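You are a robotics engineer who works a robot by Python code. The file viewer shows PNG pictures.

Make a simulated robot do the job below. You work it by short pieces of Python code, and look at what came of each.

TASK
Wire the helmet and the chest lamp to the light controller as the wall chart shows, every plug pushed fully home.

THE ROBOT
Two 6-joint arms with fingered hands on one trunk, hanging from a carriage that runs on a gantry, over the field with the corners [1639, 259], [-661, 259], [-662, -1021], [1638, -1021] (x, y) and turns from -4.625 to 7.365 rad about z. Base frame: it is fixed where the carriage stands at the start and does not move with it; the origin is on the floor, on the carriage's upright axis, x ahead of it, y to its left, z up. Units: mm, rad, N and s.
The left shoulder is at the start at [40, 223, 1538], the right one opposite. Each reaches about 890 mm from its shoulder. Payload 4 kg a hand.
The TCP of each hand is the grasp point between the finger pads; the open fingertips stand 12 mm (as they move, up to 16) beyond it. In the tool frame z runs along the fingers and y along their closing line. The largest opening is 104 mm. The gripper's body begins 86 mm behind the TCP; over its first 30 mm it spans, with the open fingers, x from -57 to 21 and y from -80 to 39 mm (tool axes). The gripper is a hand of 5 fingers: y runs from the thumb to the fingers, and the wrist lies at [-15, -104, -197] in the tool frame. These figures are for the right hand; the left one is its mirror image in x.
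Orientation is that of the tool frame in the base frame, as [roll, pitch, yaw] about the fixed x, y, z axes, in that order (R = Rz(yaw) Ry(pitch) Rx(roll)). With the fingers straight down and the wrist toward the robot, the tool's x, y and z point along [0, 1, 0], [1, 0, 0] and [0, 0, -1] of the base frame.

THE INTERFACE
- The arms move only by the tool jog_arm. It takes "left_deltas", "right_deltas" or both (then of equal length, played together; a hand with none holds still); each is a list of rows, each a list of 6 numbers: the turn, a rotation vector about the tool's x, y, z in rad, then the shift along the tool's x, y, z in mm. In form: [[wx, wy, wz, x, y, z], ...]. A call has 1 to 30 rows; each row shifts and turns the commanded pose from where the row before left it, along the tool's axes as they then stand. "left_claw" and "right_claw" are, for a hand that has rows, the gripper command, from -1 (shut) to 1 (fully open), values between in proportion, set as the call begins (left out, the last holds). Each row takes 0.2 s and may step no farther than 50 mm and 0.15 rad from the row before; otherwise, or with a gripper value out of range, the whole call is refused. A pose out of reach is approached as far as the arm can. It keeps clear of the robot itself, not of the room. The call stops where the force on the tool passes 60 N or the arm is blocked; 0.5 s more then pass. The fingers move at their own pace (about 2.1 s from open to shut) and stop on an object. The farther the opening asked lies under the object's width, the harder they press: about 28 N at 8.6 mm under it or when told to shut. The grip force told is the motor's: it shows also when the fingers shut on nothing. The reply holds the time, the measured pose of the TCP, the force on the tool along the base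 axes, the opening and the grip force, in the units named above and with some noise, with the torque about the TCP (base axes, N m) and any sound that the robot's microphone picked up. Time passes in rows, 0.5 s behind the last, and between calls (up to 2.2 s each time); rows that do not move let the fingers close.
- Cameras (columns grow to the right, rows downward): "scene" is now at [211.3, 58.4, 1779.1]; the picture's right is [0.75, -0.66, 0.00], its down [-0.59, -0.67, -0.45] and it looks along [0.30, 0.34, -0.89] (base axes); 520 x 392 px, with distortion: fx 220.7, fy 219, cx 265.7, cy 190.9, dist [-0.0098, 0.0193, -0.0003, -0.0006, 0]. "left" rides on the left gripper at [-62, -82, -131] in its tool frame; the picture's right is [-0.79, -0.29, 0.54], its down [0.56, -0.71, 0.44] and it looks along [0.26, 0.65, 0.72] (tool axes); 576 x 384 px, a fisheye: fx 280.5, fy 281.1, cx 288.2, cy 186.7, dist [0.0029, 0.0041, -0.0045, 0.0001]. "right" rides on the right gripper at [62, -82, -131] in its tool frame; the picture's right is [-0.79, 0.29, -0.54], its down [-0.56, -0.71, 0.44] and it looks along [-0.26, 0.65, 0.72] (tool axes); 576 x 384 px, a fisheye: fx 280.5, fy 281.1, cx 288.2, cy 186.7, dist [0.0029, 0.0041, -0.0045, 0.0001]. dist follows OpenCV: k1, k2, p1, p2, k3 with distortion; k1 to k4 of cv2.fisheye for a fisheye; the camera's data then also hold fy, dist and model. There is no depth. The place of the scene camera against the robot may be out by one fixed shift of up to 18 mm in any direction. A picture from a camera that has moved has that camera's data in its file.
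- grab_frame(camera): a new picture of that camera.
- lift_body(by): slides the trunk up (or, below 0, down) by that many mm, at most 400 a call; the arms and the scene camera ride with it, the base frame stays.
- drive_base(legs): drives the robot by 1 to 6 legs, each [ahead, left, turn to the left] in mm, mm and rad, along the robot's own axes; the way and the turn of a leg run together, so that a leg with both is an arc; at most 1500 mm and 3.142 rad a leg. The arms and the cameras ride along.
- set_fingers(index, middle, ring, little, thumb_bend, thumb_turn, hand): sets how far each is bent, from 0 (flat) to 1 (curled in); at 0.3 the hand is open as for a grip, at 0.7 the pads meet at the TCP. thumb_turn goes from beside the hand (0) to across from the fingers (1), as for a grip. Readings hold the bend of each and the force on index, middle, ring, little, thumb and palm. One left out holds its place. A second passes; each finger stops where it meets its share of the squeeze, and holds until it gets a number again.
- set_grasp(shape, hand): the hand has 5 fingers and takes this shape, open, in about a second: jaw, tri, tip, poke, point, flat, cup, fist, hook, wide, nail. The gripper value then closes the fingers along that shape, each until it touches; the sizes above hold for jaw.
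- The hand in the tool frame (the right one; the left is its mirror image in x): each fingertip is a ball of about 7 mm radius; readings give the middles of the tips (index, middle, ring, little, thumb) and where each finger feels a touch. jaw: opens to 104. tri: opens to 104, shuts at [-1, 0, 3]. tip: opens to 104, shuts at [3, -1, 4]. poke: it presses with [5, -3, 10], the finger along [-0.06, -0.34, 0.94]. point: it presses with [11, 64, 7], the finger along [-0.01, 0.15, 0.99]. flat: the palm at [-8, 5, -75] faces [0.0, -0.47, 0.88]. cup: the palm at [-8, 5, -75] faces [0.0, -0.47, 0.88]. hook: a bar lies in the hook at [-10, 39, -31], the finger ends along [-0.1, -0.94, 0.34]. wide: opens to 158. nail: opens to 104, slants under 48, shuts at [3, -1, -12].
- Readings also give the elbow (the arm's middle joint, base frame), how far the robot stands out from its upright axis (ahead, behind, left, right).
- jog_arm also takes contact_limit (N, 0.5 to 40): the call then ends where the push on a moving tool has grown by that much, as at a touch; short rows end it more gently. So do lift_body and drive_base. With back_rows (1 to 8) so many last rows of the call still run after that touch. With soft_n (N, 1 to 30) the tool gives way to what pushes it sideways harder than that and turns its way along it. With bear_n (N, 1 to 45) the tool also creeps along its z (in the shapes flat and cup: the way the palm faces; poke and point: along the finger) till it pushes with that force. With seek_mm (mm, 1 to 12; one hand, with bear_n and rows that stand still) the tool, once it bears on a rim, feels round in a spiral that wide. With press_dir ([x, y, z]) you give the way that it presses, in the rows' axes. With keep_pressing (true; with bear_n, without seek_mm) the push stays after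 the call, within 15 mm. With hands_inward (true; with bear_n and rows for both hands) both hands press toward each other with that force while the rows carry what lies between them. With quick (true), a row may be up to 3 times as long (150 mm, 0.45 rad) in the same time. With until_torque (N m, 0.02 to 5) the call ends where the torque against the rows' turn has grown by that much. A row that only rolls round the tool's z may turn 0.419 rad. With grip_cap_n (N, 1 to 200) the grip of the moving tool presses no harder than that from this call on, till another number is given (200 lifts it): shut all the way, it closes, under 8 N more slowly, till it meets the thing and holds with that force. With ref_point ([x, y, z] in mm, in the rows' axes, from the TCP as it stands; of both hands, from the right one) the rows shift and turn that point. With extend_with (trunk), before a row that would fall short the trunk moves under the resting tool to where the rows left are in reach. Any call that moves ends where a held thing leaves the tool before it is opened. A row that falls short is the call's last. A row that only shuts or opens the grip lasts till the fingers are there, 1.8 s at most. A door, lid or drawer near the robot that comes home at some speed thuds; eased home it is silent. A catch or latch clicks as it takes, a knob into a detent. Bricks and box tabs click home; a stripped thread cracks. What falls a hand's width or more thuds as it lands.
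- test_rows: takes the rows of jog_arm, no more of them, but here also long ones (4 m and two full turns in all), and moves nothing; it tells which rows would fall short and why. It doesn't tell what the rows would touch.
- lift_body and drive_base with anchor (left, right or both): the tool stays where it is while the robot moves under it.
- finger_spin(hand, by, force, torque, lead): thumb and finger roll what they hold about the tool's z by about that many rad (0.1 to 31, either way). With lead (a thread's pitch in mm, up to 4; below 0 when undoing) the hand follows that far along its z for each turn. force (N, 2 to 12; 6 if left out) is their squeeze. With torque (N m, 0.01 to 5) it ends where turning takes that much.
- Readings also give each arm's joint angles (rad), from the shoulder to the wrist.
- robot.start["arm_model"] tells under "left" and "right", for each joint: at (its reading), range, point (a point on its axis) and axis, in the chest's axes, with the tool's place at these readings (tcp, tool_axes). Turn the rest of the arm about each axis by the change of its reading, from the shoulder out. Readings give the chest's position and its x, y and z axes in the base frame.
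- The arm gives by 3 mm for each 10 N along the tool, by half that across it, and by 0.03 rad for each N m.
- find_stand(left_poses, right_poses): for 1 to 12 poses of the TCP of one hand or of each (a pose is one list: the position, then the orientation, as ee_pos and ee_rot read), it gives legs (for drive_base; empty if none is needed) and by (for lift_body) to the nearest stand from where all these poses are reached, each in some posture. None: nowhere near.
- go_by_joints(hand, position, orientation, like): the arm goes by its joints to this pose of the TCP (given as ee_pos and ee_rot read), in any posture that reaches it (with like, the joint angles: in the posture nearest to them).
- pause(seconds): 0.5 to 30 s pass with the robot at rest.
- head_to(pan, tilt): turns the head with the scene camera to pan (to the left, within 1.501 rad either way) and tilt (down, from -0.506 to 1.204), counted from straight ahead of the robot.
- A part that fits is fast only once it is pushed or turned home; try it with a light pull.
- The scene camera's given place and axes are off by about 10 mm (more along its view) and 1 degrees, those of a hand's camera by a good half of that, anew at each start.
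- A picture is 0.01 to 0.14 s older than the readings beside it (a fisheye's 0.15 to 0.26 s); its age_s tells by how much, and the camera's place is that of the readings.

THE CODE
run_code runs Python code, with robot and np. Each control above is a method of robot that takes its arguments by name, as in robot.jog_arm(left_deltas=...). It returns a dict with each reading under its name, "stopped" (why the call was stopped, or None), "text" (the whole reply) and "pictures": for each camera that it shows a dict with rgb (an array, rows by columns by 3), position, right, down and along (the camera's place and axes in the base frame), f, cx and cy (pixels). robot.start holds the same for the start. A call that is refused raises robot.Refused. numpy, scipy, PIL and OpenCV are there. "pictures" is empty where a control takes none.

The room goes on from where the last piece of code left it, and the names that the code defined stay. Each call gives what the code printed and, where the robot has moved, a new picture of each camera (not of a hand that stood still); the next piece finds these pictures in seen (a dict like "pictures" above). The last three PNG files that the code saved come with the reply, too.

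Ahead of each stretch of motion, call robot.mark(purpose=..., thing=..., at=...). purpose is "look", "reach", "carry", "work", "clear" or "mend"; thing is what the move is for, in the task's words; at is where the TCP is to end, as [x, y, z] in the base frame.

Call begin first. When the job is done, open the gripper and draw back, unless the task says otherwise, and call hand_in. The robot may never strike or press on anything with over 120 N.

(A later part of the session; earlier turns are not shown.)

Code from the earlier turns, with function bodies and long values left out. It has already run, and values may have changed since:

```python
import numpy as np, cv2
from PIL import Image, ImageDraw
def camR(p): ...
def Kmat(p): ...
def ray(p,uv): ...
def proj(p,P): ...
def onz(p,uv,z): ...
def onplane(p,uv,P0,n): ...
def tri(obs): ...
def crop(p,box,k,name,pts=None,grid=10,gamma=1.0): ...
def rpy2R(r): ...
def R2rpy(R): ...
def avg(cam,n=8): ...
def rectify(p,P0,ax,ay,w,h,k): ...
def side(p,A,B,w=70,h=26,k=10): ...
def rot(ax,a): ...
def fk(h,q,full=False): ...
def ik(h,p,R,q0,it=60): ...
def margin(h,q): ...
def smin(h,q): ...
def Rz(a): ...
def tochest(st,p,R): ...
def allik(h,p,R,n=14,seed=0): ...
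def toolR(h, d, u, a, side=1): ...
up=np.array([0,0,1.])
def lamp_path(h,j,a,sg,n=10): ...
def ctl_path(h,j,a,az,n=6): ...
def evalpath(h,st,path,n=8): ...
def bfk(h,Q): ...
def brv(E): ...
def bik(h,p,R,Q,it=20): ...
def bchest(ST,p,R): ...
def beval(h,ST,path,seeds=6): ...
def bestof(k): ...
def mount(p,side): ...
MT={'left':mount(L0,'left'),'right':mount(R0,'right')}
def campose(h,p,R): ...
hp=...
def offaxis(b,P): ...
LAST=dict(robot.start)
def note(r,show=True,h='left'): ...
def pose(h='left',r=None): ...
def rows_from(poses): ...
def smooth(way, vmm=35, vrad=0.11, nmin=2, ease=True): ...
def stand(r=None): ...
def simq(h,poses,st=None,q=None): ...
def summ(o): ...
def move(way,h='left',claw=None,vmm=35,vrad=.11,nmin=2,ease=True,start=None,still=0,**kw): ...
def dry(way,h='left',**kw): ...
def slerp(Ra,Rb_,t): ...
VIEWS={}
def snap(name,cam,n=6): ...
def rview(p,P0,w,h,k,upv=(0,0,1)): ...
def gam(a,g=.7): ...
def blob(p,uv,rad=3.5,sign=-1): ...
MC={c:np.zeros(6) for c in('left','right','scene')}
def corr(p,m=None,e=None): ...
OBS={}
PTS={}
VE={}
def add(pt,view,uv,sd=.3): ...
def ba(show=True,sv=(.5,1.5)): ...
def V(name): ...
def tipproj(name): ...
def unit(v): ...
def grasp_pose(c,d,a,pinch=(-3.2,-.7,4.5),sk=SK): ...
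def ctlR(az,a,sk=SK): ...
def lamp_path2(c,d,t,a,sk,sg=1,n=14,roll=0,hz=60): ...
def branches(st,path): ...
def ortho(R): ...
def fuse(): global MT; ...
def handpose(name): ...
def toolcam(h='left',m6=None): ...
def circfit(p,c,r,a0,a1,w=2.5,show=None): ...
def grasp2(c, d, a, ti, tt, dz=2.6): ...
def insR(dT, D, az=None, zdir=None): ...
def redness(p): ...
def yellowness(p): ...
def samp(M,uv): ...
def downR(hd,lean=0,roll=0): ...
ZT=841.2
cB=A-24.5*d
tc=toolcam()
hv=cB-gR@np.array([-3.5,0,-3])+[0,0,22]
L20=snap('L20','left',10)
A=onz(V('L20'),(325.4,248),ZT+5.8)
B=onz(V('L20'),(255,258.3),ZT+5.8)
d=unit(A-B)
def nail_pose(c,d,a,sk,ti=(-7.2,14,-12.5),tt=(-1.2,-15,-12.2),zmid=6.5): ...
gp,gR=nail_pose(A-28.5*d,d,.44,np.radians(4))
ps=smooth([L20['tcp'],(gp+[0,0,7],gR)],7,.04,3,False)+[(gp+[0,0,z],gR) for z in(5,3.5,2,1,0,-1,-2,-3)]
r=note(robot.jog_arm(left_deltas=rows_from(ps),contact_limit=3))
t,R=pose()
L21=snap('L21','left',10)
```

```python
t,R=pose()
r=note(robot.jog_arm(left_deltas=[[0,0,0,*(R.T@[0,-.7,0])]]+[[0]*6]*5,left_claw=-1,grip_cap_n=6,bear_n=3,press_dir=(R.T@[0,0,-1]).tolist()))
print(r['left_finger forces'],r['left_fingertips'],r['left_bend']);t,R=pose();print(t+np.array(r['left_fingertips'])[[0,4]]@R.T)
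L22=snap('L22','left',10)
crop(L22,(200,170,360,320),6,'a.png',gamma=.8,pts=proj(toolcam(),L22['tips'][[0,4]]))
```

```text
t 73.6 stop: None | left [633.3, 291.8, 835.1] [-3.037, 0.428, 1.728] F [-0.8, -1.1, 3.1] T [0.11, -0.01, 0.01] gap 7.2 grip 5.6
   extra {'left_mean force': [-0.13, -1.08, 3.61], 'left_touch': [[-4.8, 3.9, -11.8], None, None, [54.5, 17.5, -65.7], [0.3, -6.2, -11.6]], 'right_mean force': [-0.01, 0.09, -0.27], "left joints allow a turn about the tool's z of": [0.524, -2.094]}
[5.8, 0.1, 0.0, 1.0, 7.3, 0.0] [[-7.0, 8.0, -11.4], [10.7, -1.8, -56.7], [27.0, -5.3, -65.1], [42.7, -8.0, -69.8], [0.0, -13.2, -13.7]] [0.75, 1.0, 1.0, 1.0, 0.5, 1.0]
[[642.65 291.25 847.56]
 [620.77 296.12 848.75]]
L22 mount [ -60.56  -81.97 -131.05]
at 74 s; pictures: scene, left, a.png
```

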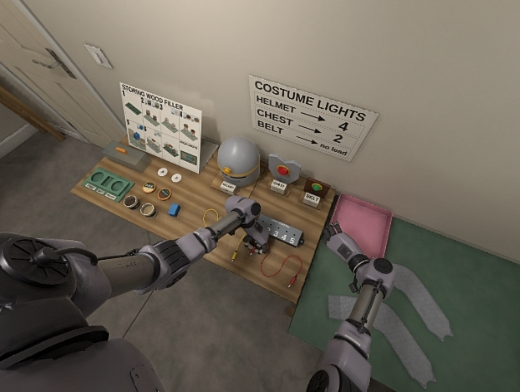

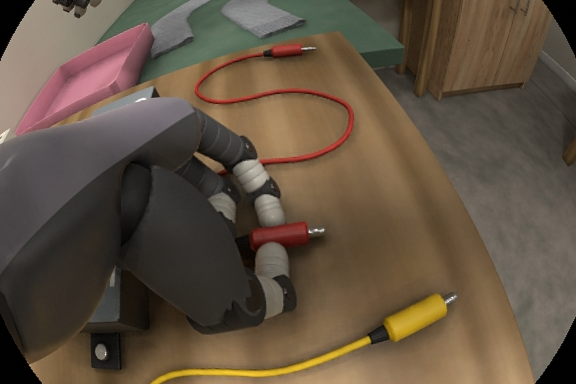

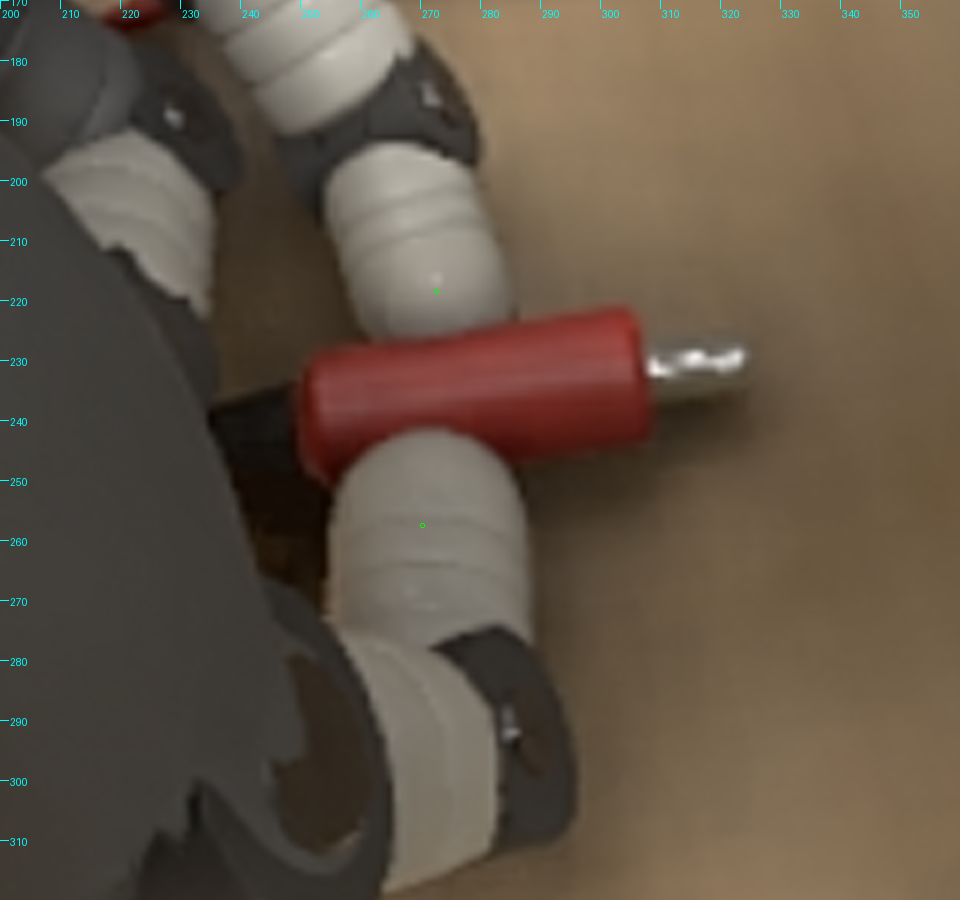

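```python
fuse();t,R=L22['tcp']
A=onz(V('L22'),(324.5,231.3),ZT+5.8);e1=onz(V('L22'),(306,231.8),ZT+5.8);e2=onz(V('L22'),(252,239),ZT+5.8)
tipT=R.T@(A-t);dT=R.T@unit(e1-e2);print(tipT,dT,tipT-28*dT)
Ri=insR(dT,[0,0,-1],80);pi=PTS['h2']-Ri@tipT;print('cam at home',pi-[0,0,9]+Ri@MT['left'][0],pi)
robot.mark(purpose='carry',thing='red lead, controller plug to socket 2',at=[float(x) for x in pi+[0,0,14]])
r=note(robot.jog_arm(left_deltas=[[0,0,0,*(R.T@[0,-1,4])]]+[[0,0,0,*(R.T@[0,0,8])]]*5,grip_cap_n=16))
print(r['left_finger forces'],r['left_fingertips'],r['left_bend'])
L23=snap('L23','left',10)
crop(L23,(200,170,360,320),6,'a.png',gamma=.8,pts=proj(toolcam(),L23['tips'][[0,4]]))
```

```text
[-26.61  -8.89  -0.22] [-0.88 -0.23  0.42] [ -2.05  -2.58 -12.11]
cam at home [569.16 283.81 869.13] [658.54 422.96 894.97]
t 75.3 stop: None | left [631.3, 292.4, 878.2] [-3.035, 0.428, 1.729] F [0.2, -0.3, -0.4] T [0.01, 0.01, 0.05] gap 6.2 grip 7.0
   extra {'left_touch': [[-5.6, 1.6, -11.9], None, None, None, [-0.6, -7.2, -13.4]], "left joints allow a turn about the tool's z of": [0.873, -1.745]}
[6.6, 0.0, 0.0, 0.0, 6.5, 0.0] [[-7.0, 8.0, -11.4], [10.2, -2.5, -59.2], [26.5, -4.2, -65.2], [42.8, -7.5, -70.4], [0.0, -13.2, -13.7]] [0.75, 1.0, 1.0, 1.0, 0.5, 1.0]
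L23 mount [ -61.31  -80.64 -131.27]
at 75 s; pictures: scene, left, a.png
```

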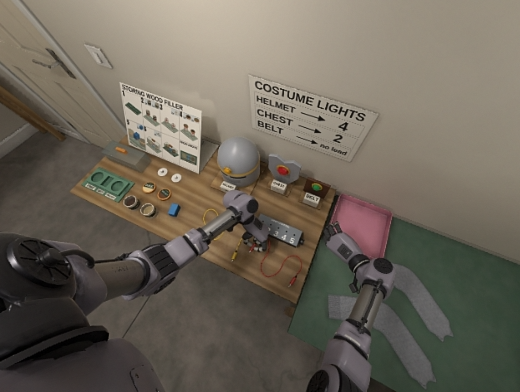

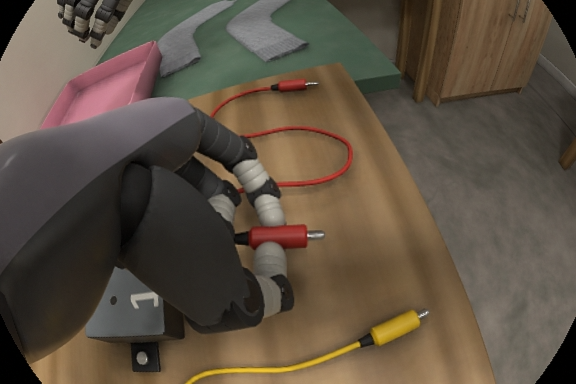

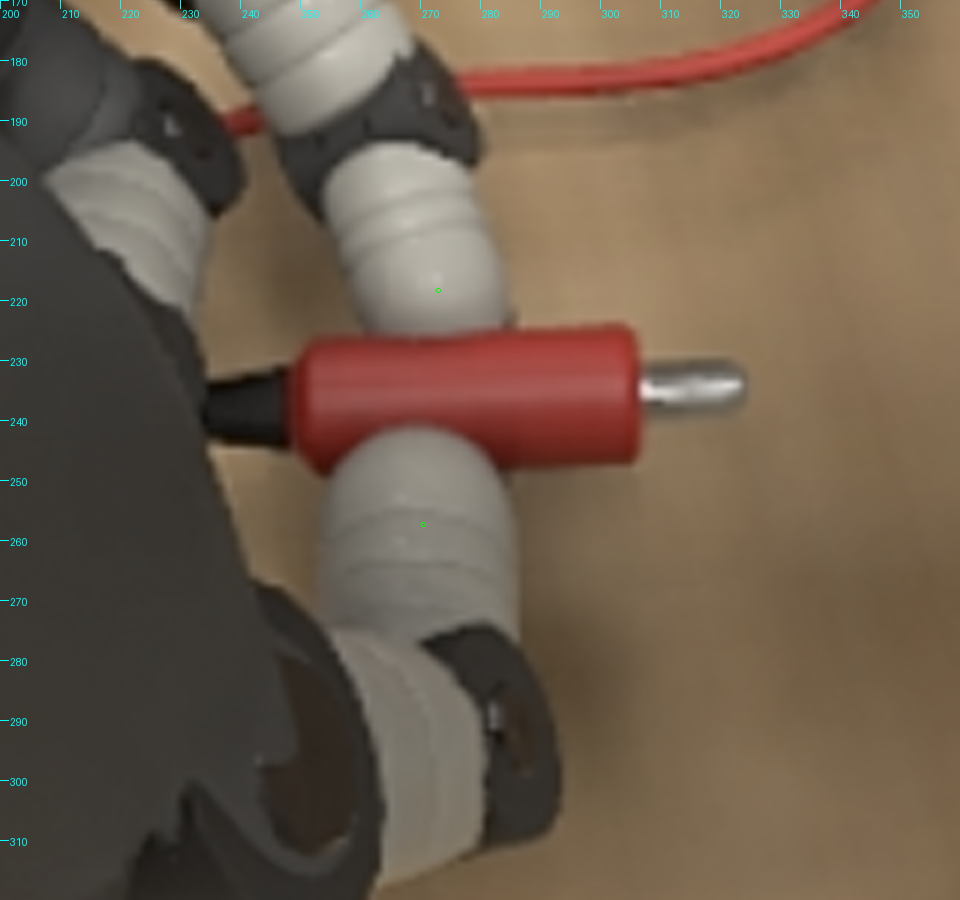

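```python
tc=toolcam();cT=tipT-28*dT;nT=unit(np.cross(dT,[-.3,1,0.1]))
A=onplane(tc,(324.7,234.3),cT,nT);B=onplane(tc,(250,238),cT,nT);dT=unit(A-B);tipT=A;print(tipT,dT,np.linalg.norm(A-B))
t,R=pose();st=stand()
for az in(60,70,80,90):
    Ri=insR(dT,[0,0,-1],az);pi=PTS['h2']-Ri@tipT
    way=[(pi+[-12,-55,45],slerp(R,Ri,.6)),(pi+[0,-6,30],slerp(R,Ri,.96)),(pi+[0,0,18],Ri)]
    o=simq('left',smooth([(t,R)]+way+[(pi-[0,0,9],Ri)]));print(az,end=' ');summ(o);print('   cam at home',pi-[0,0,9]+Ri@MT['left'][0])
```

```text
[-26.1  -10.53  -0.39] [-0.85 -0.32  0.42] 38.68988771623773
60 ok False margin 0.0 sing 0.5 maxdq 0.26 q end [ 0.04  0.33  0.85  2.23 -1.02 -3.  ]
   cam at home [536.   314.74 862.19]
70 ok False margin 0.0 sing 0.5 maxdq 0.34 q end [-0.05  0.3   0.97  2.36 -0.83 -3.  ]
   cam at home [554.58 295.63 862.19]
80 ok False margin 0.0 sing 0.34 maxdq 0.47 q end [-0.11  0.26  1.04  2.54 -0.68 -3.  ]
   cam at home [576.2  280.04 862.19]
90 ok False margin 0.0 sing 0.16 maxdq 0.78 q end [-0.15  0.22  1.08  2.78 -0.57 -3.  ]
   cam at home [600.21 268.45 862.19]
at 75 s; pictures: none, as the robot has not moved
```

```python
t,R=pose();ti=np.array([-7,8,-11.4]);tt=np.array([.8,-13.2,-13.4]);mid=(ti+tt)/2
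ax=R@unit(ti-tt);Dw=R@dT;print(ax,Dw)
Rn=rot(ax,.17)@R
if (Rn@dT)[2]<Dw[2]: Rn=rot(ax,-.17)@R
print('plug dir then',Rn@dT,'tips dz',(Rn@(ti-tt))[2])
pm=t+R@mid;tg=np.array([pm[0],279,ZT+7.0])-Rn@mid
print('little',tg+Rn@[55,19,-64],'ring',tg+Rn@[29,25,-38]);summ(simq('left',smooth([(t,R),(tg,Rn)])))
robot.mark(purpose='mend',thing='red lead, controller plug (swivel it in the pinch)',at=[float(x) for x in tg])
ps=smooth([(t,R),(tg+[0,0,16],Rn),(tg+[0,0,7],Rn)],8,.06,3,False)+[(tg+[0,0,z],Rn) for z in(5,3.5,2,1,0,-1,-2)]
r=note(robot.jog_arm(left_deltas=rows_from(ps),contact_limit=3))
print(r['left_finger forces'],r['left_fingertips']);t,R=pose();print(t+np.array(r['left_fingertips'])[[0,4]]@R.T)
L24=snap('L24','left',10)
crop(L24,(200,170,360,320),6,'a.png',gamma=.8,pts=proj(toolcam(),L24['tips'][[0,4]]))
```

```text
[ 0.97 -0.24 -0.03] [-0.21 -0.98  0.01]
plug dir then [-0.2  -0.96  0.18] tips dz -0.623899346081227
little [644.97 357.88 855.2 ] ring [653.31 322.45 847.26]
ok True margin 0.54 sing 0.71 maxdq 0.14 q end [ 0.17  0.16  0.97  0.86 -1.45 -1.12]
t 79.0 stop: stopped in row 13 (left hand): the force on the tool changed by as much as was asked; the commanded pose now lies on the row's line, as far along as the tool got | left [632.8, 272.9, 836.8] [-2.961, 0.583, 1.771] F [0.2, 0.5, 0.8] T [0.09, -0.02, 0.01] gap 5.2 grip 11.9
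   extra {'left_touch': [[-4.9, 3.1, -12.2], None, [31.9, 18.8, -29.1], None, [-1.4, -7.0, -13.2]], "left joints allow a turn about the tool's z of": [0.175, -2.094], 'stopped in row 13 (left hand)': "the force on the tool changed by as much as was asked; the commanded pose now lies on the row's line, as far along as the tool got"}
[10.9, 0.0, 1.2, 0.1, 11.8, 0.1] [[-7.0, 7.2, -12.2], [10.2, -2.5, -59.2], [26.5, -4.2, -65.2], [42.8, -7.5, -70.4], [1.5, -13.1, -14.3]]
[[641.88 274.79 849.59]
 [620.64 280.93 849.68]]
L24 mount [ -59.82  -81.27 -131.98]
at 79 s; pictures: scene, left, a.png
```

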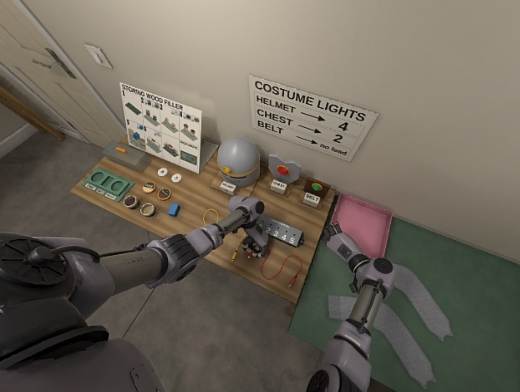

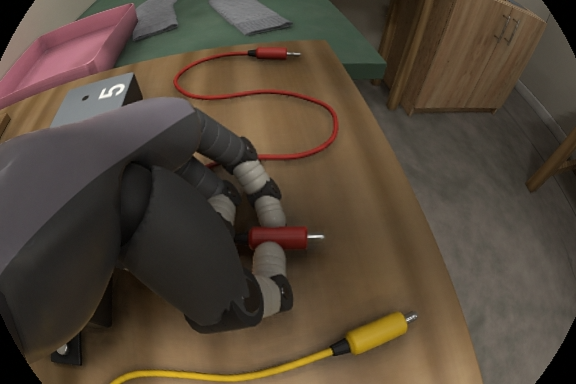

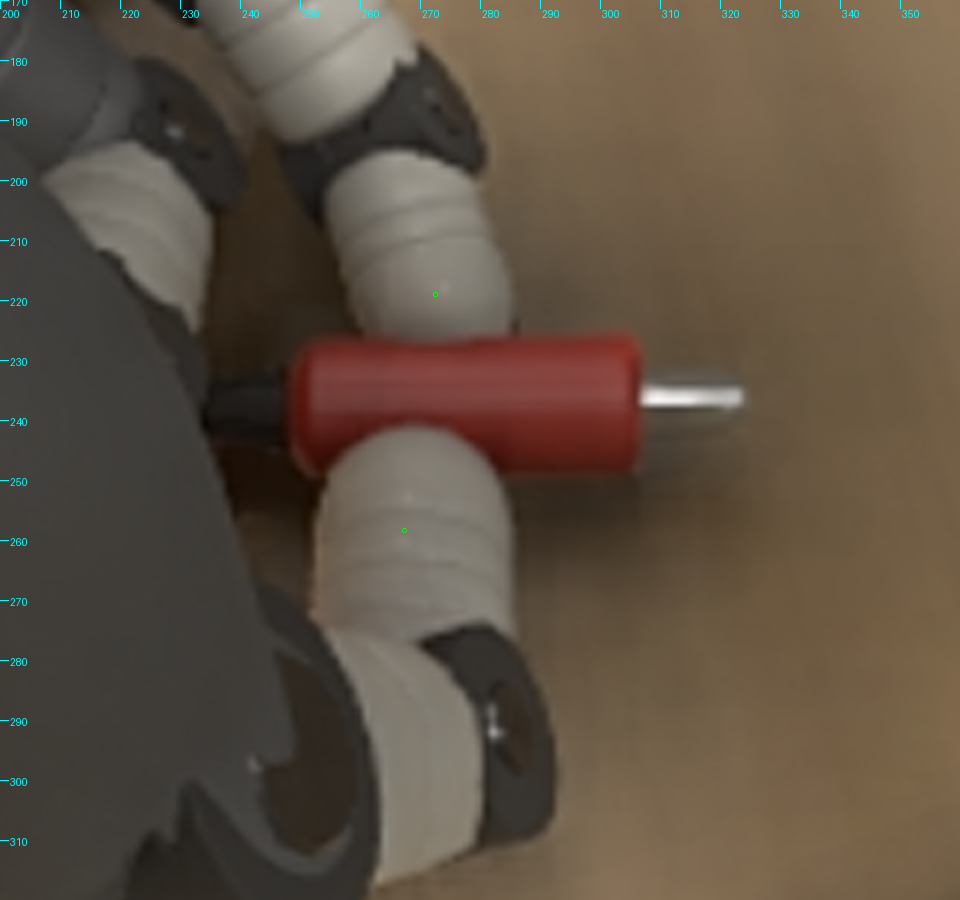

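```python
t,R=pose();rp=t+R@[31.9,18.8,-29.1];ax=R@unit(ti-tt)
sg=1 if (rot(ax,.05)@(t+R@mid-rp))[2]<(t+R@mid-rp)[2] else -1
ps=[(t,R)]+[(rp+rot(ax,sg*a_)@(t-rp)-[0,0,a_*14],rot(ax,sg*a_)@R) for a_ in(.012,.024,.036,.048)]
print(ps[-1][0]+ps[-1][1]@mid)
r=note(robot.jog_arm(left_deltas=rows_from(ps),contact_limit=6))
print(r['left_finger forces'],r['left_fingertips']);t,R=pose();print(t+np.array(r['left_fingertips'])[[0,4]]@R.T)
L25=snap('L25','left',10)
crop(L25,(200,170,360,320),6,'a.png',gamma=.8,pts=proj(toolcam(),L25['tips'][[0,4]]))
```

```text
[631.47 276.79 846.34]
t 80.8 stop: None | left [632.9, 275.5, 835.3] [-2.982, 0.539, 1.761] F [0.0, -1.0, 7.3] T [0.1, 0.03, 0.02] gap 5.2 grip 15.5
   extra {'left_touch': [[-5.4, 4.1, -12.6], None, None, None, [0.4, -7.5, -10.5]], "left joints allow a turn about the tool's z of": [0.349, -2.094]}
[17.5, 0.0, 0.1, 0.1, 24.5, 0.1] [[-7.0, 7.2, -12.2], [10.2, -2.5, -59.2], [26.5, -4.2, -65.2], [42.8, -7.5, -70.4], [0.7, -12.9, -14.1]]
[[641.86 276.81 848.25]
 [620.93 282.16 848.65]]
L25 mount [ -63.36  -82.18 -130.49]
at 81 s; pictures: scene, a.png
```

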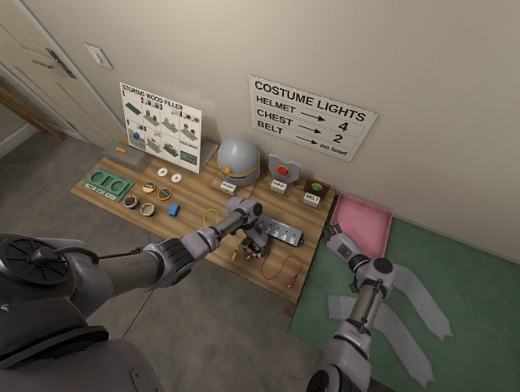

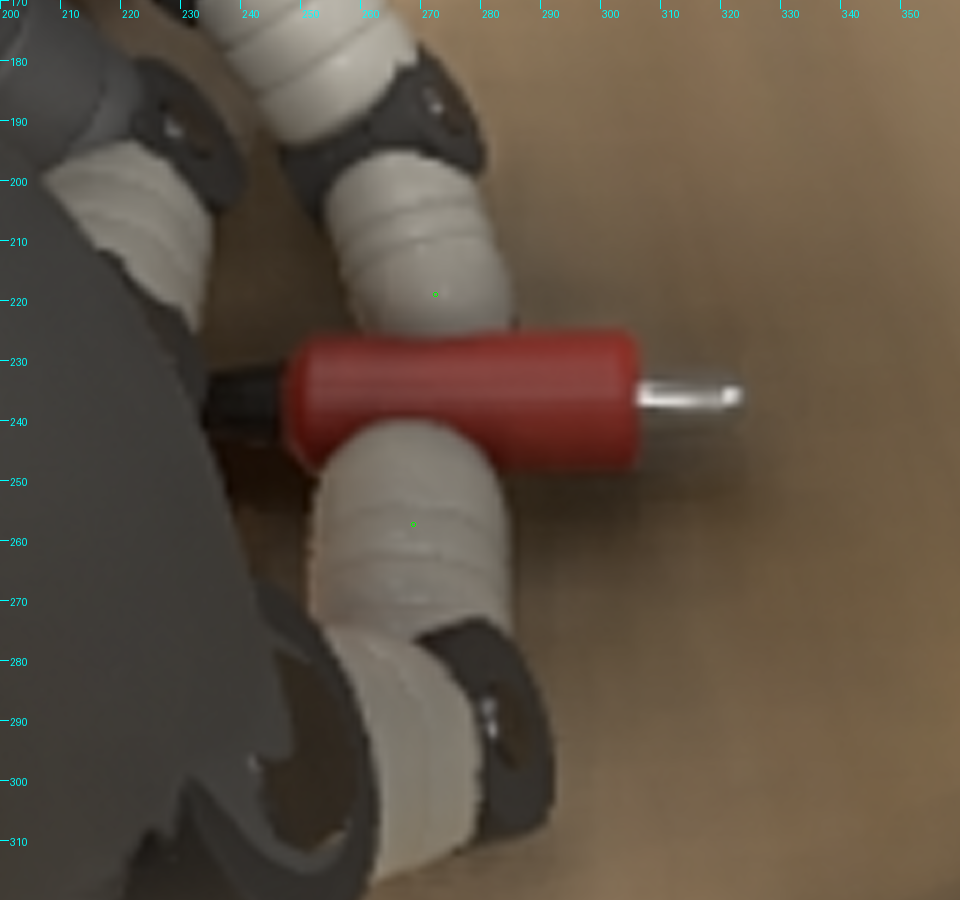

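```python
fuse();t,R=L25['tcp'];zc=(t+R@mid)[2]-1
A=onz(V('L25'),(323.6,235.6),zc);e1=onz(V('L25'),(305,236.6),zc);e2=onz(V('L25'),(250,237),zc)
tipT=R.T@(A-t);dT=R.T@unit(e1-e2);print(tipT,dT,tipT-28*dT,np.linalg.norm(A-e2))
st=stand()
for dz in(-55,-75):
  for az in(60,70,80):
    Ri=insR(dT,[0,0,-1],az);pi=PTS['h2']-Ri@tipT
    way=[(t+[0,0,40],R),(pi+[-12,-55,30-dz],slerp(R,Ri,.6)),(pi+[0,0,18-dz],Ri)]
    o=simq('left',smooth([(t,R)]+way));print(dz,az,end=' ');summ(o);summ(simq('left',smooth([(pi+[0,0,18],Ri),(pi-[0,0,9],Ri)]),st+[0,0,0,dz],o[-1][3]));print('   cam at home',pi-[0,0,9]+Ri@MT['left'][0])
tr,Rr=pose('right');print(tr+np.array(LAST['right_fingertips'])@Rr.T,(tr+hp@Rr.T).min(0))
print('tray',tri([(V('R3'),(153,235.5)),(V('L14'),(520,150))]),tri([(V('R3'),(237,316)),(V('L14'),(373,22))]))
```

```text
[-24.39  -9.03   2.69] [-0.8  -0.29  0.53] [ -2.05  -0.94 -12.13] 38.07073946027583
-55 60 ok True margin 0.39 sing 0.66 maxdq 0.24 q end [-0.21  0.41  1.54  1.87 -0.73 -2.62]
ok True margin 0.26 sing 0.67 maxdq 0.05 q end [-0.16  0.38  1.4   1.93 -0.77 -2.74]
   cam at home [533.74 313.64 880.81]
-55 70 ok True margin 0.45 sing 0.48 maxdq 0.26 q end [-0.27  0.35  1.63  1.8  -0.53 -2.55]
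ok True margin 0.29 sing 0.48 maxdq 0.05 q end [-0.23  0.33  1.49  1.92 -0.57 -2.71]
   cam at home [552.55 294.15 880.81]
-55 80 ok True margin 0.48 sing 0.33 maxdq 0.28 q end [-0.32  0.26  1.69  1.64 -0.35 -2.43]
ok True margin 0.32 sing 0.32 maxdq 0.08 q end [-0.27  0.27  1.56  1.88 -0.38 -2.68]
   cam at home [574.46 278.23 880.81]
-75 60 ok True margin 0.47 sing 0.64 maxdq 0.24 q end [-0.24  0.43  1.63  1.82 -0.7  -2.53]
ok True margin 0.35 sing 0.65 maxdq 0.04 q end [-0.2   0.4   1.5   1.88 -0.74 -2.65]
   cam at home [533.74 313.64 880.81]
-75 70 ok True margin 0.48 sing 0.47 maxdq 0.24 q end [-0.3   0.36  1.72  1.7  -0.51 -2.43]
ok True margin 0.41 sing 0.47 maxdq 0.05 q end [-0.26  0.35  1.59  1.83 -0.54 -2.59]
   cam at home [552.55 294.15 880.81]
-75 80 ok True margin 0.48 sing 0.36 maxdq 0.24 q end [-0.34  0.25  1.78  1.47 -0.35 -2.26]
ok True margin 0.5 sing 0.33 maxdq 0.08 q end [-0.31  0.26  1.66  1.7  -0.36 -2.5 ]
   cam at home [574.46 278.23 880.81]
[[ 870.58  449.08  951.31]
 [ 874.5   460.55  963.83]
 [ 877.77  469.63  980.67]
 [ 881.06  474.38 1003.19]
 [ 919.13  451.2   949.55]] [822.11 287.97 937.24]
tray (array([884.73, 468.07, 844.59]), [0.5, 0.5]) (array([883.7 , 680.47, 846.4 ]), [0.9, 0.9])
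at 81 s; pictures: none, as the robot has not moved
```

```python
Ri=insR(dT,[0,0,-1],70);pi=PTS['h2']-Ri@tipT
way=[(t+[0,0,16],R),(t+[0,3,45],slerp(R,Ri,.08)),(pi+[-12,-55,72],slerp(R,Ri,.6)),(pi+[0,0,71],Ri)]
robot.mark(purpose='carry',thing='red lead, controller plug to socket 2',at=[float(x) for x in pi+[0,0,14]])
r=move(way,start=(t,R),vmm=16,vrad=.1)
print(r['left_finger forces'],r['left_fingertips'])
if not r['stopped'] and r['left_finger forces'][0]>3:
    r=note(robot.lift_body(by=-55));print(r['left_finger forces'],r['left_fingertips'],r['chest position'],r['right_ee_pos'],pi+[0,0,14])
L26=snap('L26','left',12);R9=snap('R9','right',12)
crop(L26,(230,150,420,310),6,'a.png',gamma=.8,pts=proj(V('L26'),[PTS['h%d'%i] for i in range(1,6)]))
crop(R9,(230,0,370,120),8,'b.png',gamma=.7)
```

```text
t 85.8 stop: None | left [658.2, 421.5, 962.3] [2.643, -0.923, 1.818] F [0.0, -0.7, 0.2] T [0.03, -0.03, 0.0] gap 3.5 grip 7.2
   extra {'left_touch': [[-4.9, 2.9, -11.1], None, None, None, [-0.4, -8.6, -13.4]], "left joints allow a turn about the tool's z of": [1.745, -0.524]}
[8.4, 0.0, 0.0, 0.0, 8.4, 0.0] [[-6.2, 6.4, -11.5], [10.2, -2.5, -59.2], [27.0, -4.3, -65.7], [42.8, -7.5, -70.4], [0.0, -12.6, -12.9]]
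t 87.0 stop: None | left [658.7, 421.9, 906.1] [2.644, -0.922, 1.817] F [-0.1, 0.2, 0.6] T [0.0, 0.03, 0.03] gap 3.5 grip 7.4
   extra {'left_touch': [[-5.7, 2.7, -10.9], None, None, None, [-1.4, -8.8, -12.5]]}
[8.3, 0.0, 0.0, 0.0, 8.4, 0.0] [[-6.2, 6.4, -11.5], [10.2, -2.5, -59.2], [27.0, -4.3, -65.7], [42.8, -7.5, -70.4], [0.0, -12.6, -12.9]] [720.8, -94.3, 1472.3] [894.6, 449.9, 900.6] [658.59 422.13 907.22]
L26 mount [ -61.43  -81.34 -129.97]
R9 mount [  61.73  -81.76 -131.89]
at 87 s; pictures: scene, right, left, a.png, b.png
```

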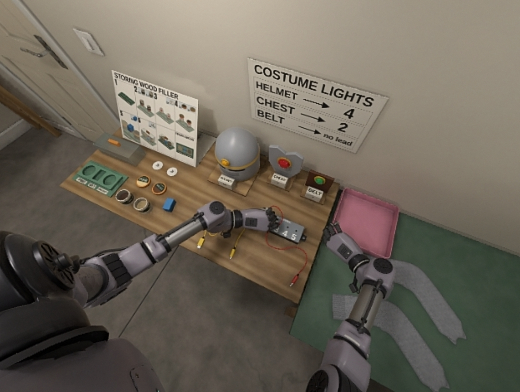

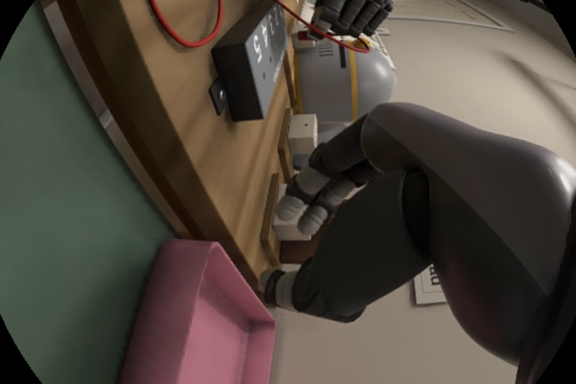

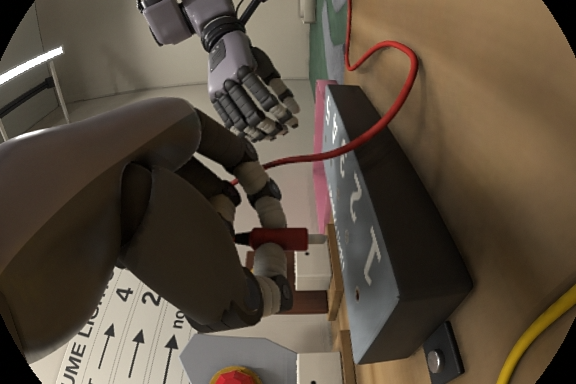

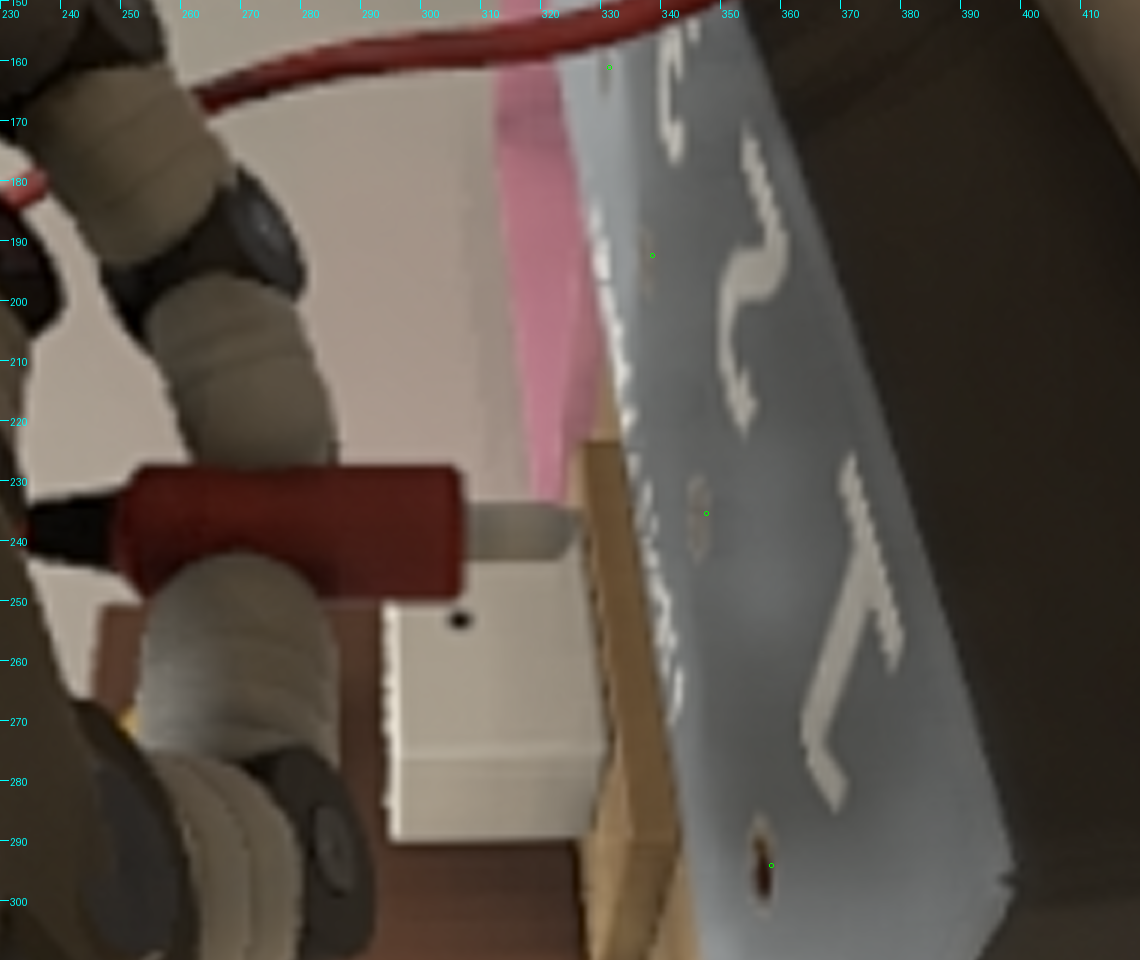

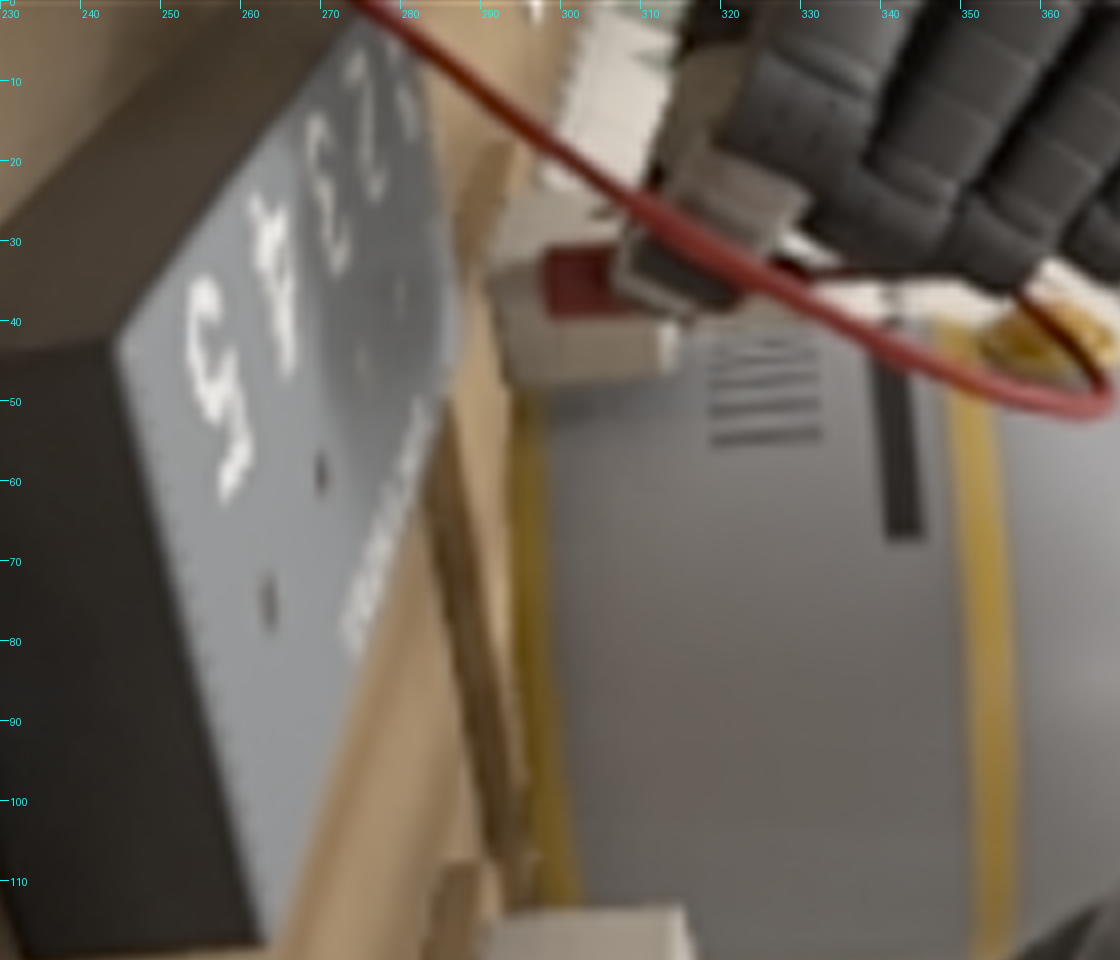

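```python
L26=snap('L26','left',24);R9=snap('R9','right',32)
for n,uv in[('h1',(357,294)),('h2',(346.3,236.3)),('h4',(330.8,162))]: add(n,'L26',uv,.35)
add('belt','L26',blob(L26,(306.6,253.2),3.5),.2)
for n,uv in[('h5',(263.6,75.6)),('h4',(270.2,58.8))]: add(n,'R9',blob(R9,uv,4),.2)
add('chest','R9',blob(R9,(305.3,124),2.8),.2);add('h3','R9',(275.3,45.5),.5);add('h2','R9',(280,35.8),.5);add('ctrl_fR','R9',(244.3,43.2),.7);add('ctrl_bR','R9',(263,118),.7)
fuse();ba(show=False,sv=(.8,1.8));print(VE['L26'],VE['R9'],PTS['h2'],MC['left'])
for v in('L26','R9'): print(v,[(k[0],(proj(V(v),PTS[k[0]])-OBS[k][0]).round(1).tolist()) for k in OBS if k[1]==v])
def vview(name,H,w=40,z0=-8,z1=62,k=14,g=.6,axis=(0,0,1)):
    p=V(name);axis=unit(axis);v=np.array(H)-p['position'];ax=unit(np.cross(v,axis));h=z1-z0
    im=gam(rectify(p,np.array(H)+axis*(z0+z1)/2,ax,-axis,w,h,k),g).copy()
    im[::6,int(w*k/2)]=(0,255,0)
    for z in range(0,int(z1),10): im[int((z1-z)*k),:14]=(0,255,255)
    for x in range(-w//2,w//2): im[:6 if x%5 else 14,int((x+w/2)*k)]=(0,255,255)
    print(name,'right =',ax);return im
Image.fromarray(np.hstack([vview('L26',PTS['h2']),vview('R9',PTS['h2'])])).save('a.png')
def axis_from(obs):
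    N=[];D=[]
    for v,a,b in obs:
        p=V(v);n=unit(np.cross(ray(p,a),ray(p,b)));N.append(n);D.append(n@p['position'])
    d=unit(np.cross(N[0],N[1]));return np.linalg.solve(np.array([N[0],N[1],d]),[*D,0]),d
o,dd=axis_from([('L26',(322,238.6),(252,238.3)),('R9',(298.5,35.5),(329,33.7))]);dd*=-np.sign(dd[2])
print('dir',dd,[o+dd*(z-o[2])/dd[2] for z in(870,882,910)])
```

```text
L26 mount [ -61.43  -81.34 -129.97]
R9 mount [  61.73  -81.76 -131.89]
[ 0.31 -0.3  -0.45  0.32  0.48 -0.51] [-0.04 -0.3   0.05 -1.    0.2  -0.19] [654.44 411.41 869.88] [3.63 3.22 9.53 5.6  3.14 2.  ]
L26 [('h1', [0.0, 0.2]), ('h2', [0.0, -0.2]), ('h4', [-0.1, 0.0]), ('belt', [0.0, -0.0])]
R9 [('h5', [-0.1, -0.1]), ('h4', [-0.1, -0.0]), ('chest', [0.1, 0.0]), ('h3', [0.2, 1.1]), ('h2', [-0.1, 0.6]), ('ctrl_fR', [0.9, -0.4]), ('ctrl_bR', [1.1, 0.1])]
L26 right = [ 0.75 -0.66  0.  ]
R9 right = [ 0.3   0.95 -0.  ]
dir [-0.02 -0.01 -1.  ] [array([653.94, 412.54, 870.  ]), array([654.21, 412.62, 882.  ]), array([654.85, 412.83, 910.  ])]
at 87 s; pictures: a.png
```

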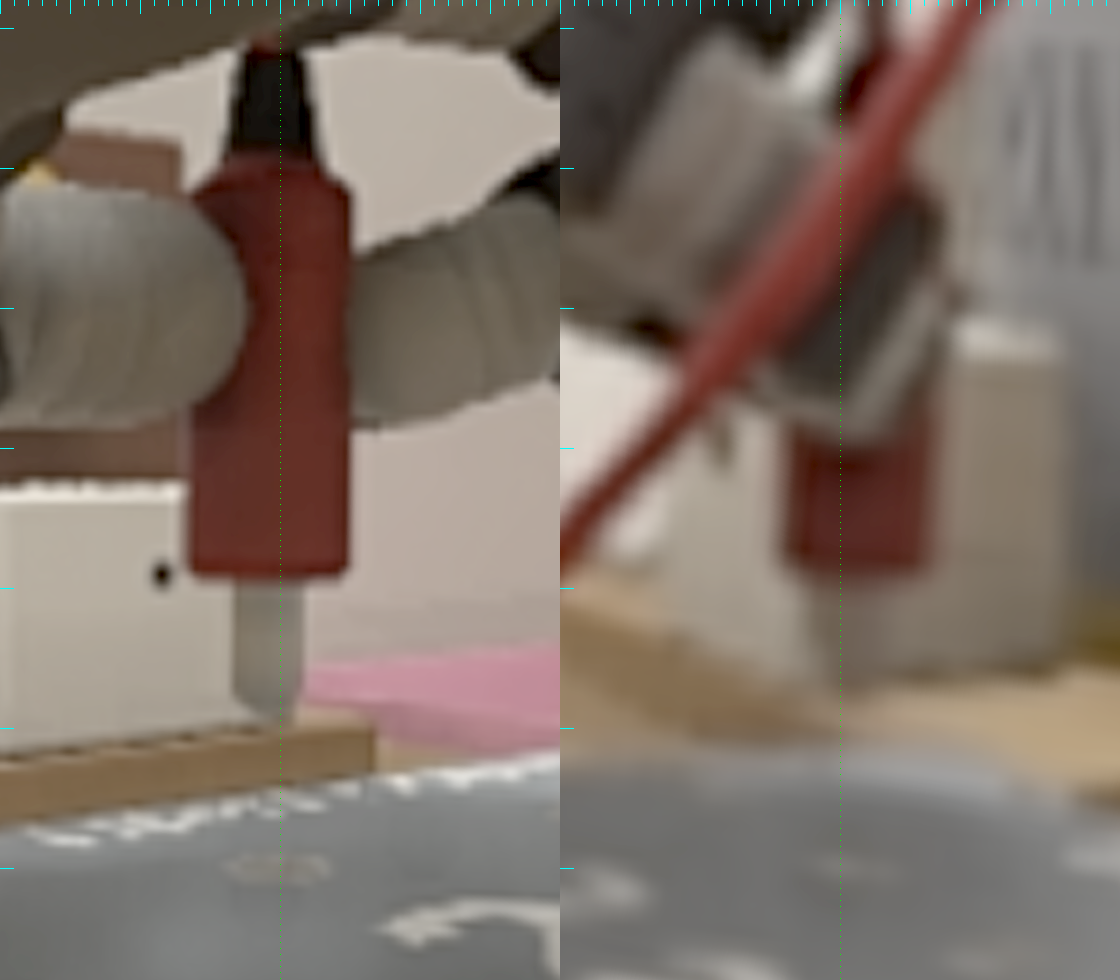

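```python
def shift(dw,n=3,h='left',**kw):
    t,R=pose(h);v=R.T@np.array(dw,float)/n
    return note(robot.jog_arm(**{h+'_deltas':[[0,0,0,*v]]*n},**kw),h=h)
robot.mark(purpose='work',thing='red plug into controller socket 2',at=[float(x) for x in pose()[0]+[0,-1.2,-21]])
r=shift([-.1,-1.2,-8],3)
def relook(nl,nr,H,pts,base='R9'):
    a=snap(nl,'left',16);b=snap(nr,'right',24)
    for k in('position','right','down','along','tcp'): b[k]=VIEWS[base][k]
    b['raw']=VIEWS[base]['raw'];VE[nr]=VE[base]
    return a,b
L27,R10=relook('L27','R10',PTS['h2'],None);fuse();VE['L27']=VE['L26']
Image.fromarray(np.hstack([vview('L27',PTS['h2'],z1=50),vview('R10',PTS['h2'],z1=50)])).save('a.png')
print(r['left_finger forces'])
```

```text
t 87.9 stop: None | left [659.3, 421.4, 899.6] [2.64, -0.922, 1.82] F [0.5, 0.3, 0.1] T [-0.02, -0.01, 0.01] gap 3.5 grip 7.3
   extra {'left_touch': [[-5.9, 3.2, -11.0], None, None, None, [-0.7, -8.7, -13.2]], "left joints allow a turn about the tool's z of": [1.745, -0.524]}
L27 mount [ -61.48  -81.51 -130.75]
R10 mount [  61.62  -81.54 -131.86]
L27 right = [ 0.75 -0.66  0.  ]
R10 right = [ 0.3   0.95 -0.  ]
[8.3, 0.0, 0.0, 0.1, 8.5, 0.0]
at 88 s; pictures: scene, left, a.png
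```

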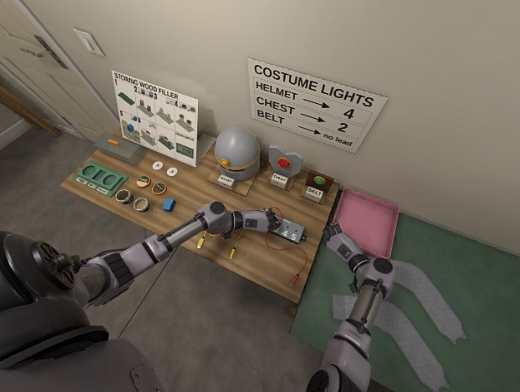

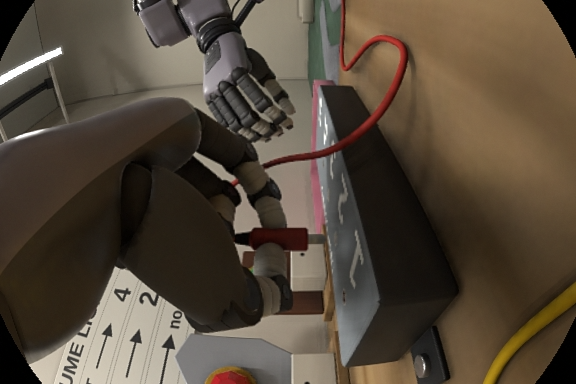

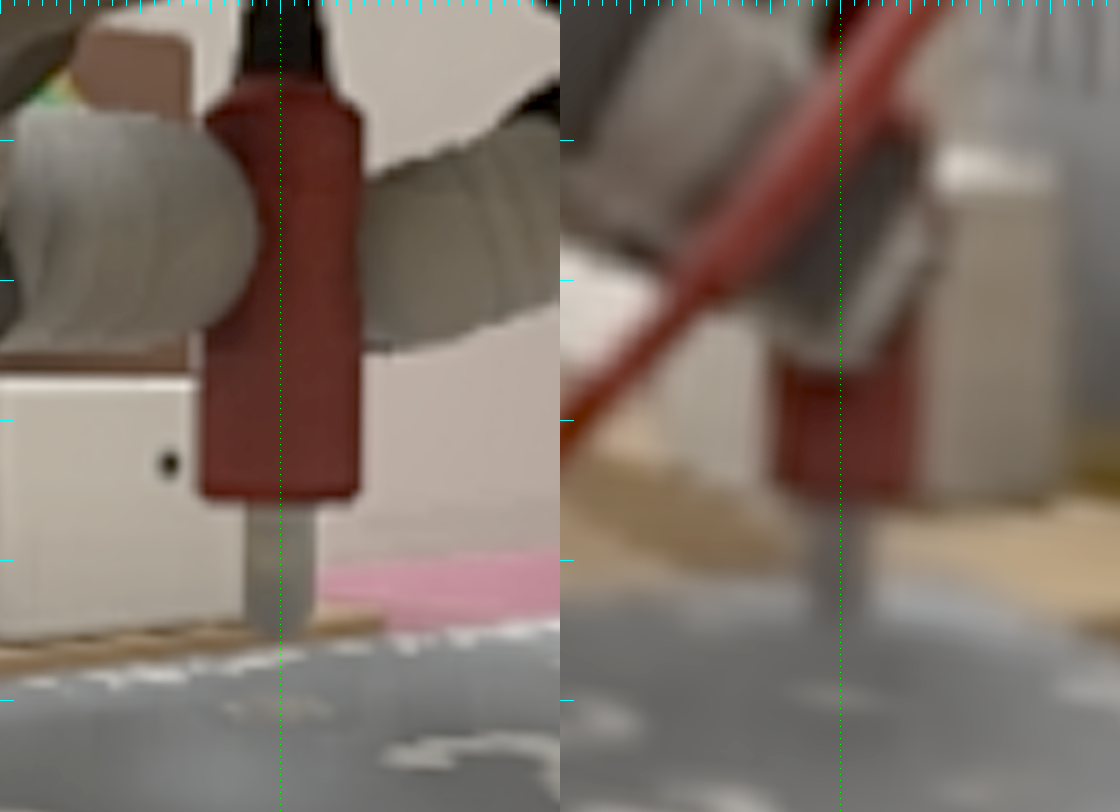

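```python
r=shift([0,0,-16.5],11,contact_limit=7)
print(r['left_finger forces'],r['left_fingertips'])
L28,R11=relook('L28','R11',PTS['h2'],None);fuse();VE['L28']=VE['L26']
Image.fromarray(np.hstack([vview('L28',PTS['h2'],z1=50),vview('R11',PTS['h2'],z1=50)])).save('a.png')
```

```text
t 90.3 stop: stopped in row 10 (left hand): the force on the tool changed by as much as was asked; the commanded pose now lies on the row's line, as far along as the tool got | left [660.1, 420.5, 887.5] [2.641, -0.919, 1.819] F [1.2, 0.1, 1.9] T [-0.03, -0.01, 0.02] gap 3.8 grip 16.1
   extra {'left_touch': [[-4.3, 3.3, -12.1], None, None, None, [0.6, -7.0, -13.6]], "left joints allow a turn about the tool's z of": [1.745, -0.524], 'stopped in row 10 (left hand)': "the force on the tool changed by as much as was asked; the commanded pose now lies on the row's line, as far along as the tool got"}
[16.7, 0.0, 0.1, 0.0, 15.8, 0.1] [[-6.2, 6.6, -12.3], [10.2, -2.5, -59.2], [26.7, -3.8, -65.5], [42.8, -7.5, -70.4], [2.9, -11.1, -13.9]]
L28 mount [ -59.94  -81.04 -131.06]
R11 mount [  61.41  -81.91 -130.68]
L28 right = [ 0.76 -0.65  0.  ]
R11 right = [ 0.3   0.95 -0.  ]
at 90 s; pictures: scene, left, a.png
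```

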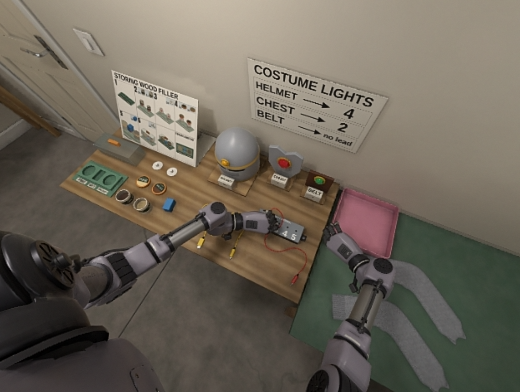

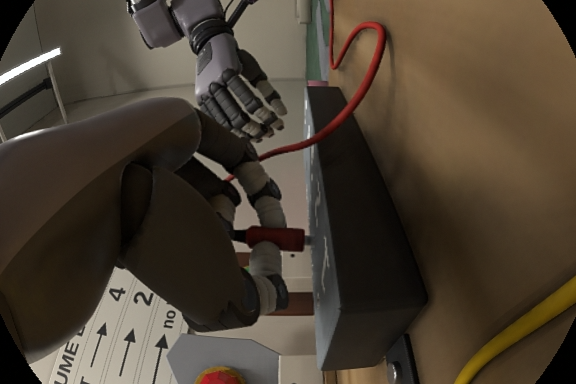

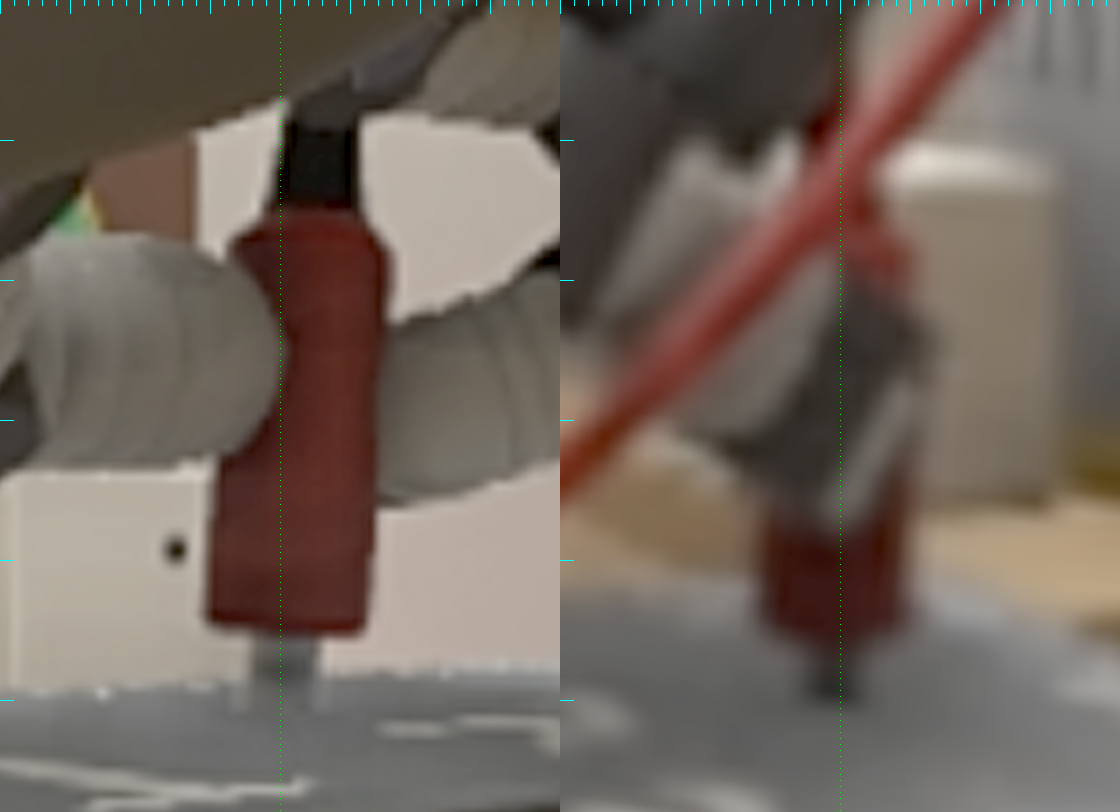

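```python
t,R=pose()
rows=[[0,0,0,*(R.T@[-1.1,1.0,-.5])]]+[[0,0,0,*(R.T@[0,0,-1.1])]]*9
r=note(robot.jog_arm(left_deltas=rows,contact_limit=14))
print(r['left_finger forces'],r['left_fingertips'])
L29,R12=relook('L29','R12',PTS['h2'],None);fuse();VE['L29']=VE['L26']
Image.fromarray(np.hstack([vview('L29',PTS['h2'],z1=50),vview('R12',PTS['h2'],z1=50)])).save('a.png')
```

```text
t 92.5 stop: None | left [660.2, 421.5, 882.8] [2.634, -0.919, 1.826] F [2.3, -2.7, 12.6] T [-0.15, -0.03, 0.02] gap 4.6 grip 16.6
   extra {'left_touch': [[-5.2, 3.7, -11.8], None, None, None, [1.3, -6.0, -14.1]], "left joints allow a turn about the tool's z of": [1.745, -0.349], 'heard': 'snap'}
[18.7, 0.0, 0.0, 0.1, 16.3, 0.0] [[-6.6, 7.0, -11.7], [10.2, -2.5, -59.2], [26.7, -3.8, -65.5], [42.8, -7.5, -70.4], [2.9, -11.1, -13.9]]
L29 mount [ -60.82  -82.91 -129.58]
R12 mount [  61.41  -81.91 -130.68]
L29 right = [ 0.75 -0.66  0.  ]
R12 right = [ 0.3   0.95 -0.  ]
at 93 s; pictures: scene, left, a.png
```

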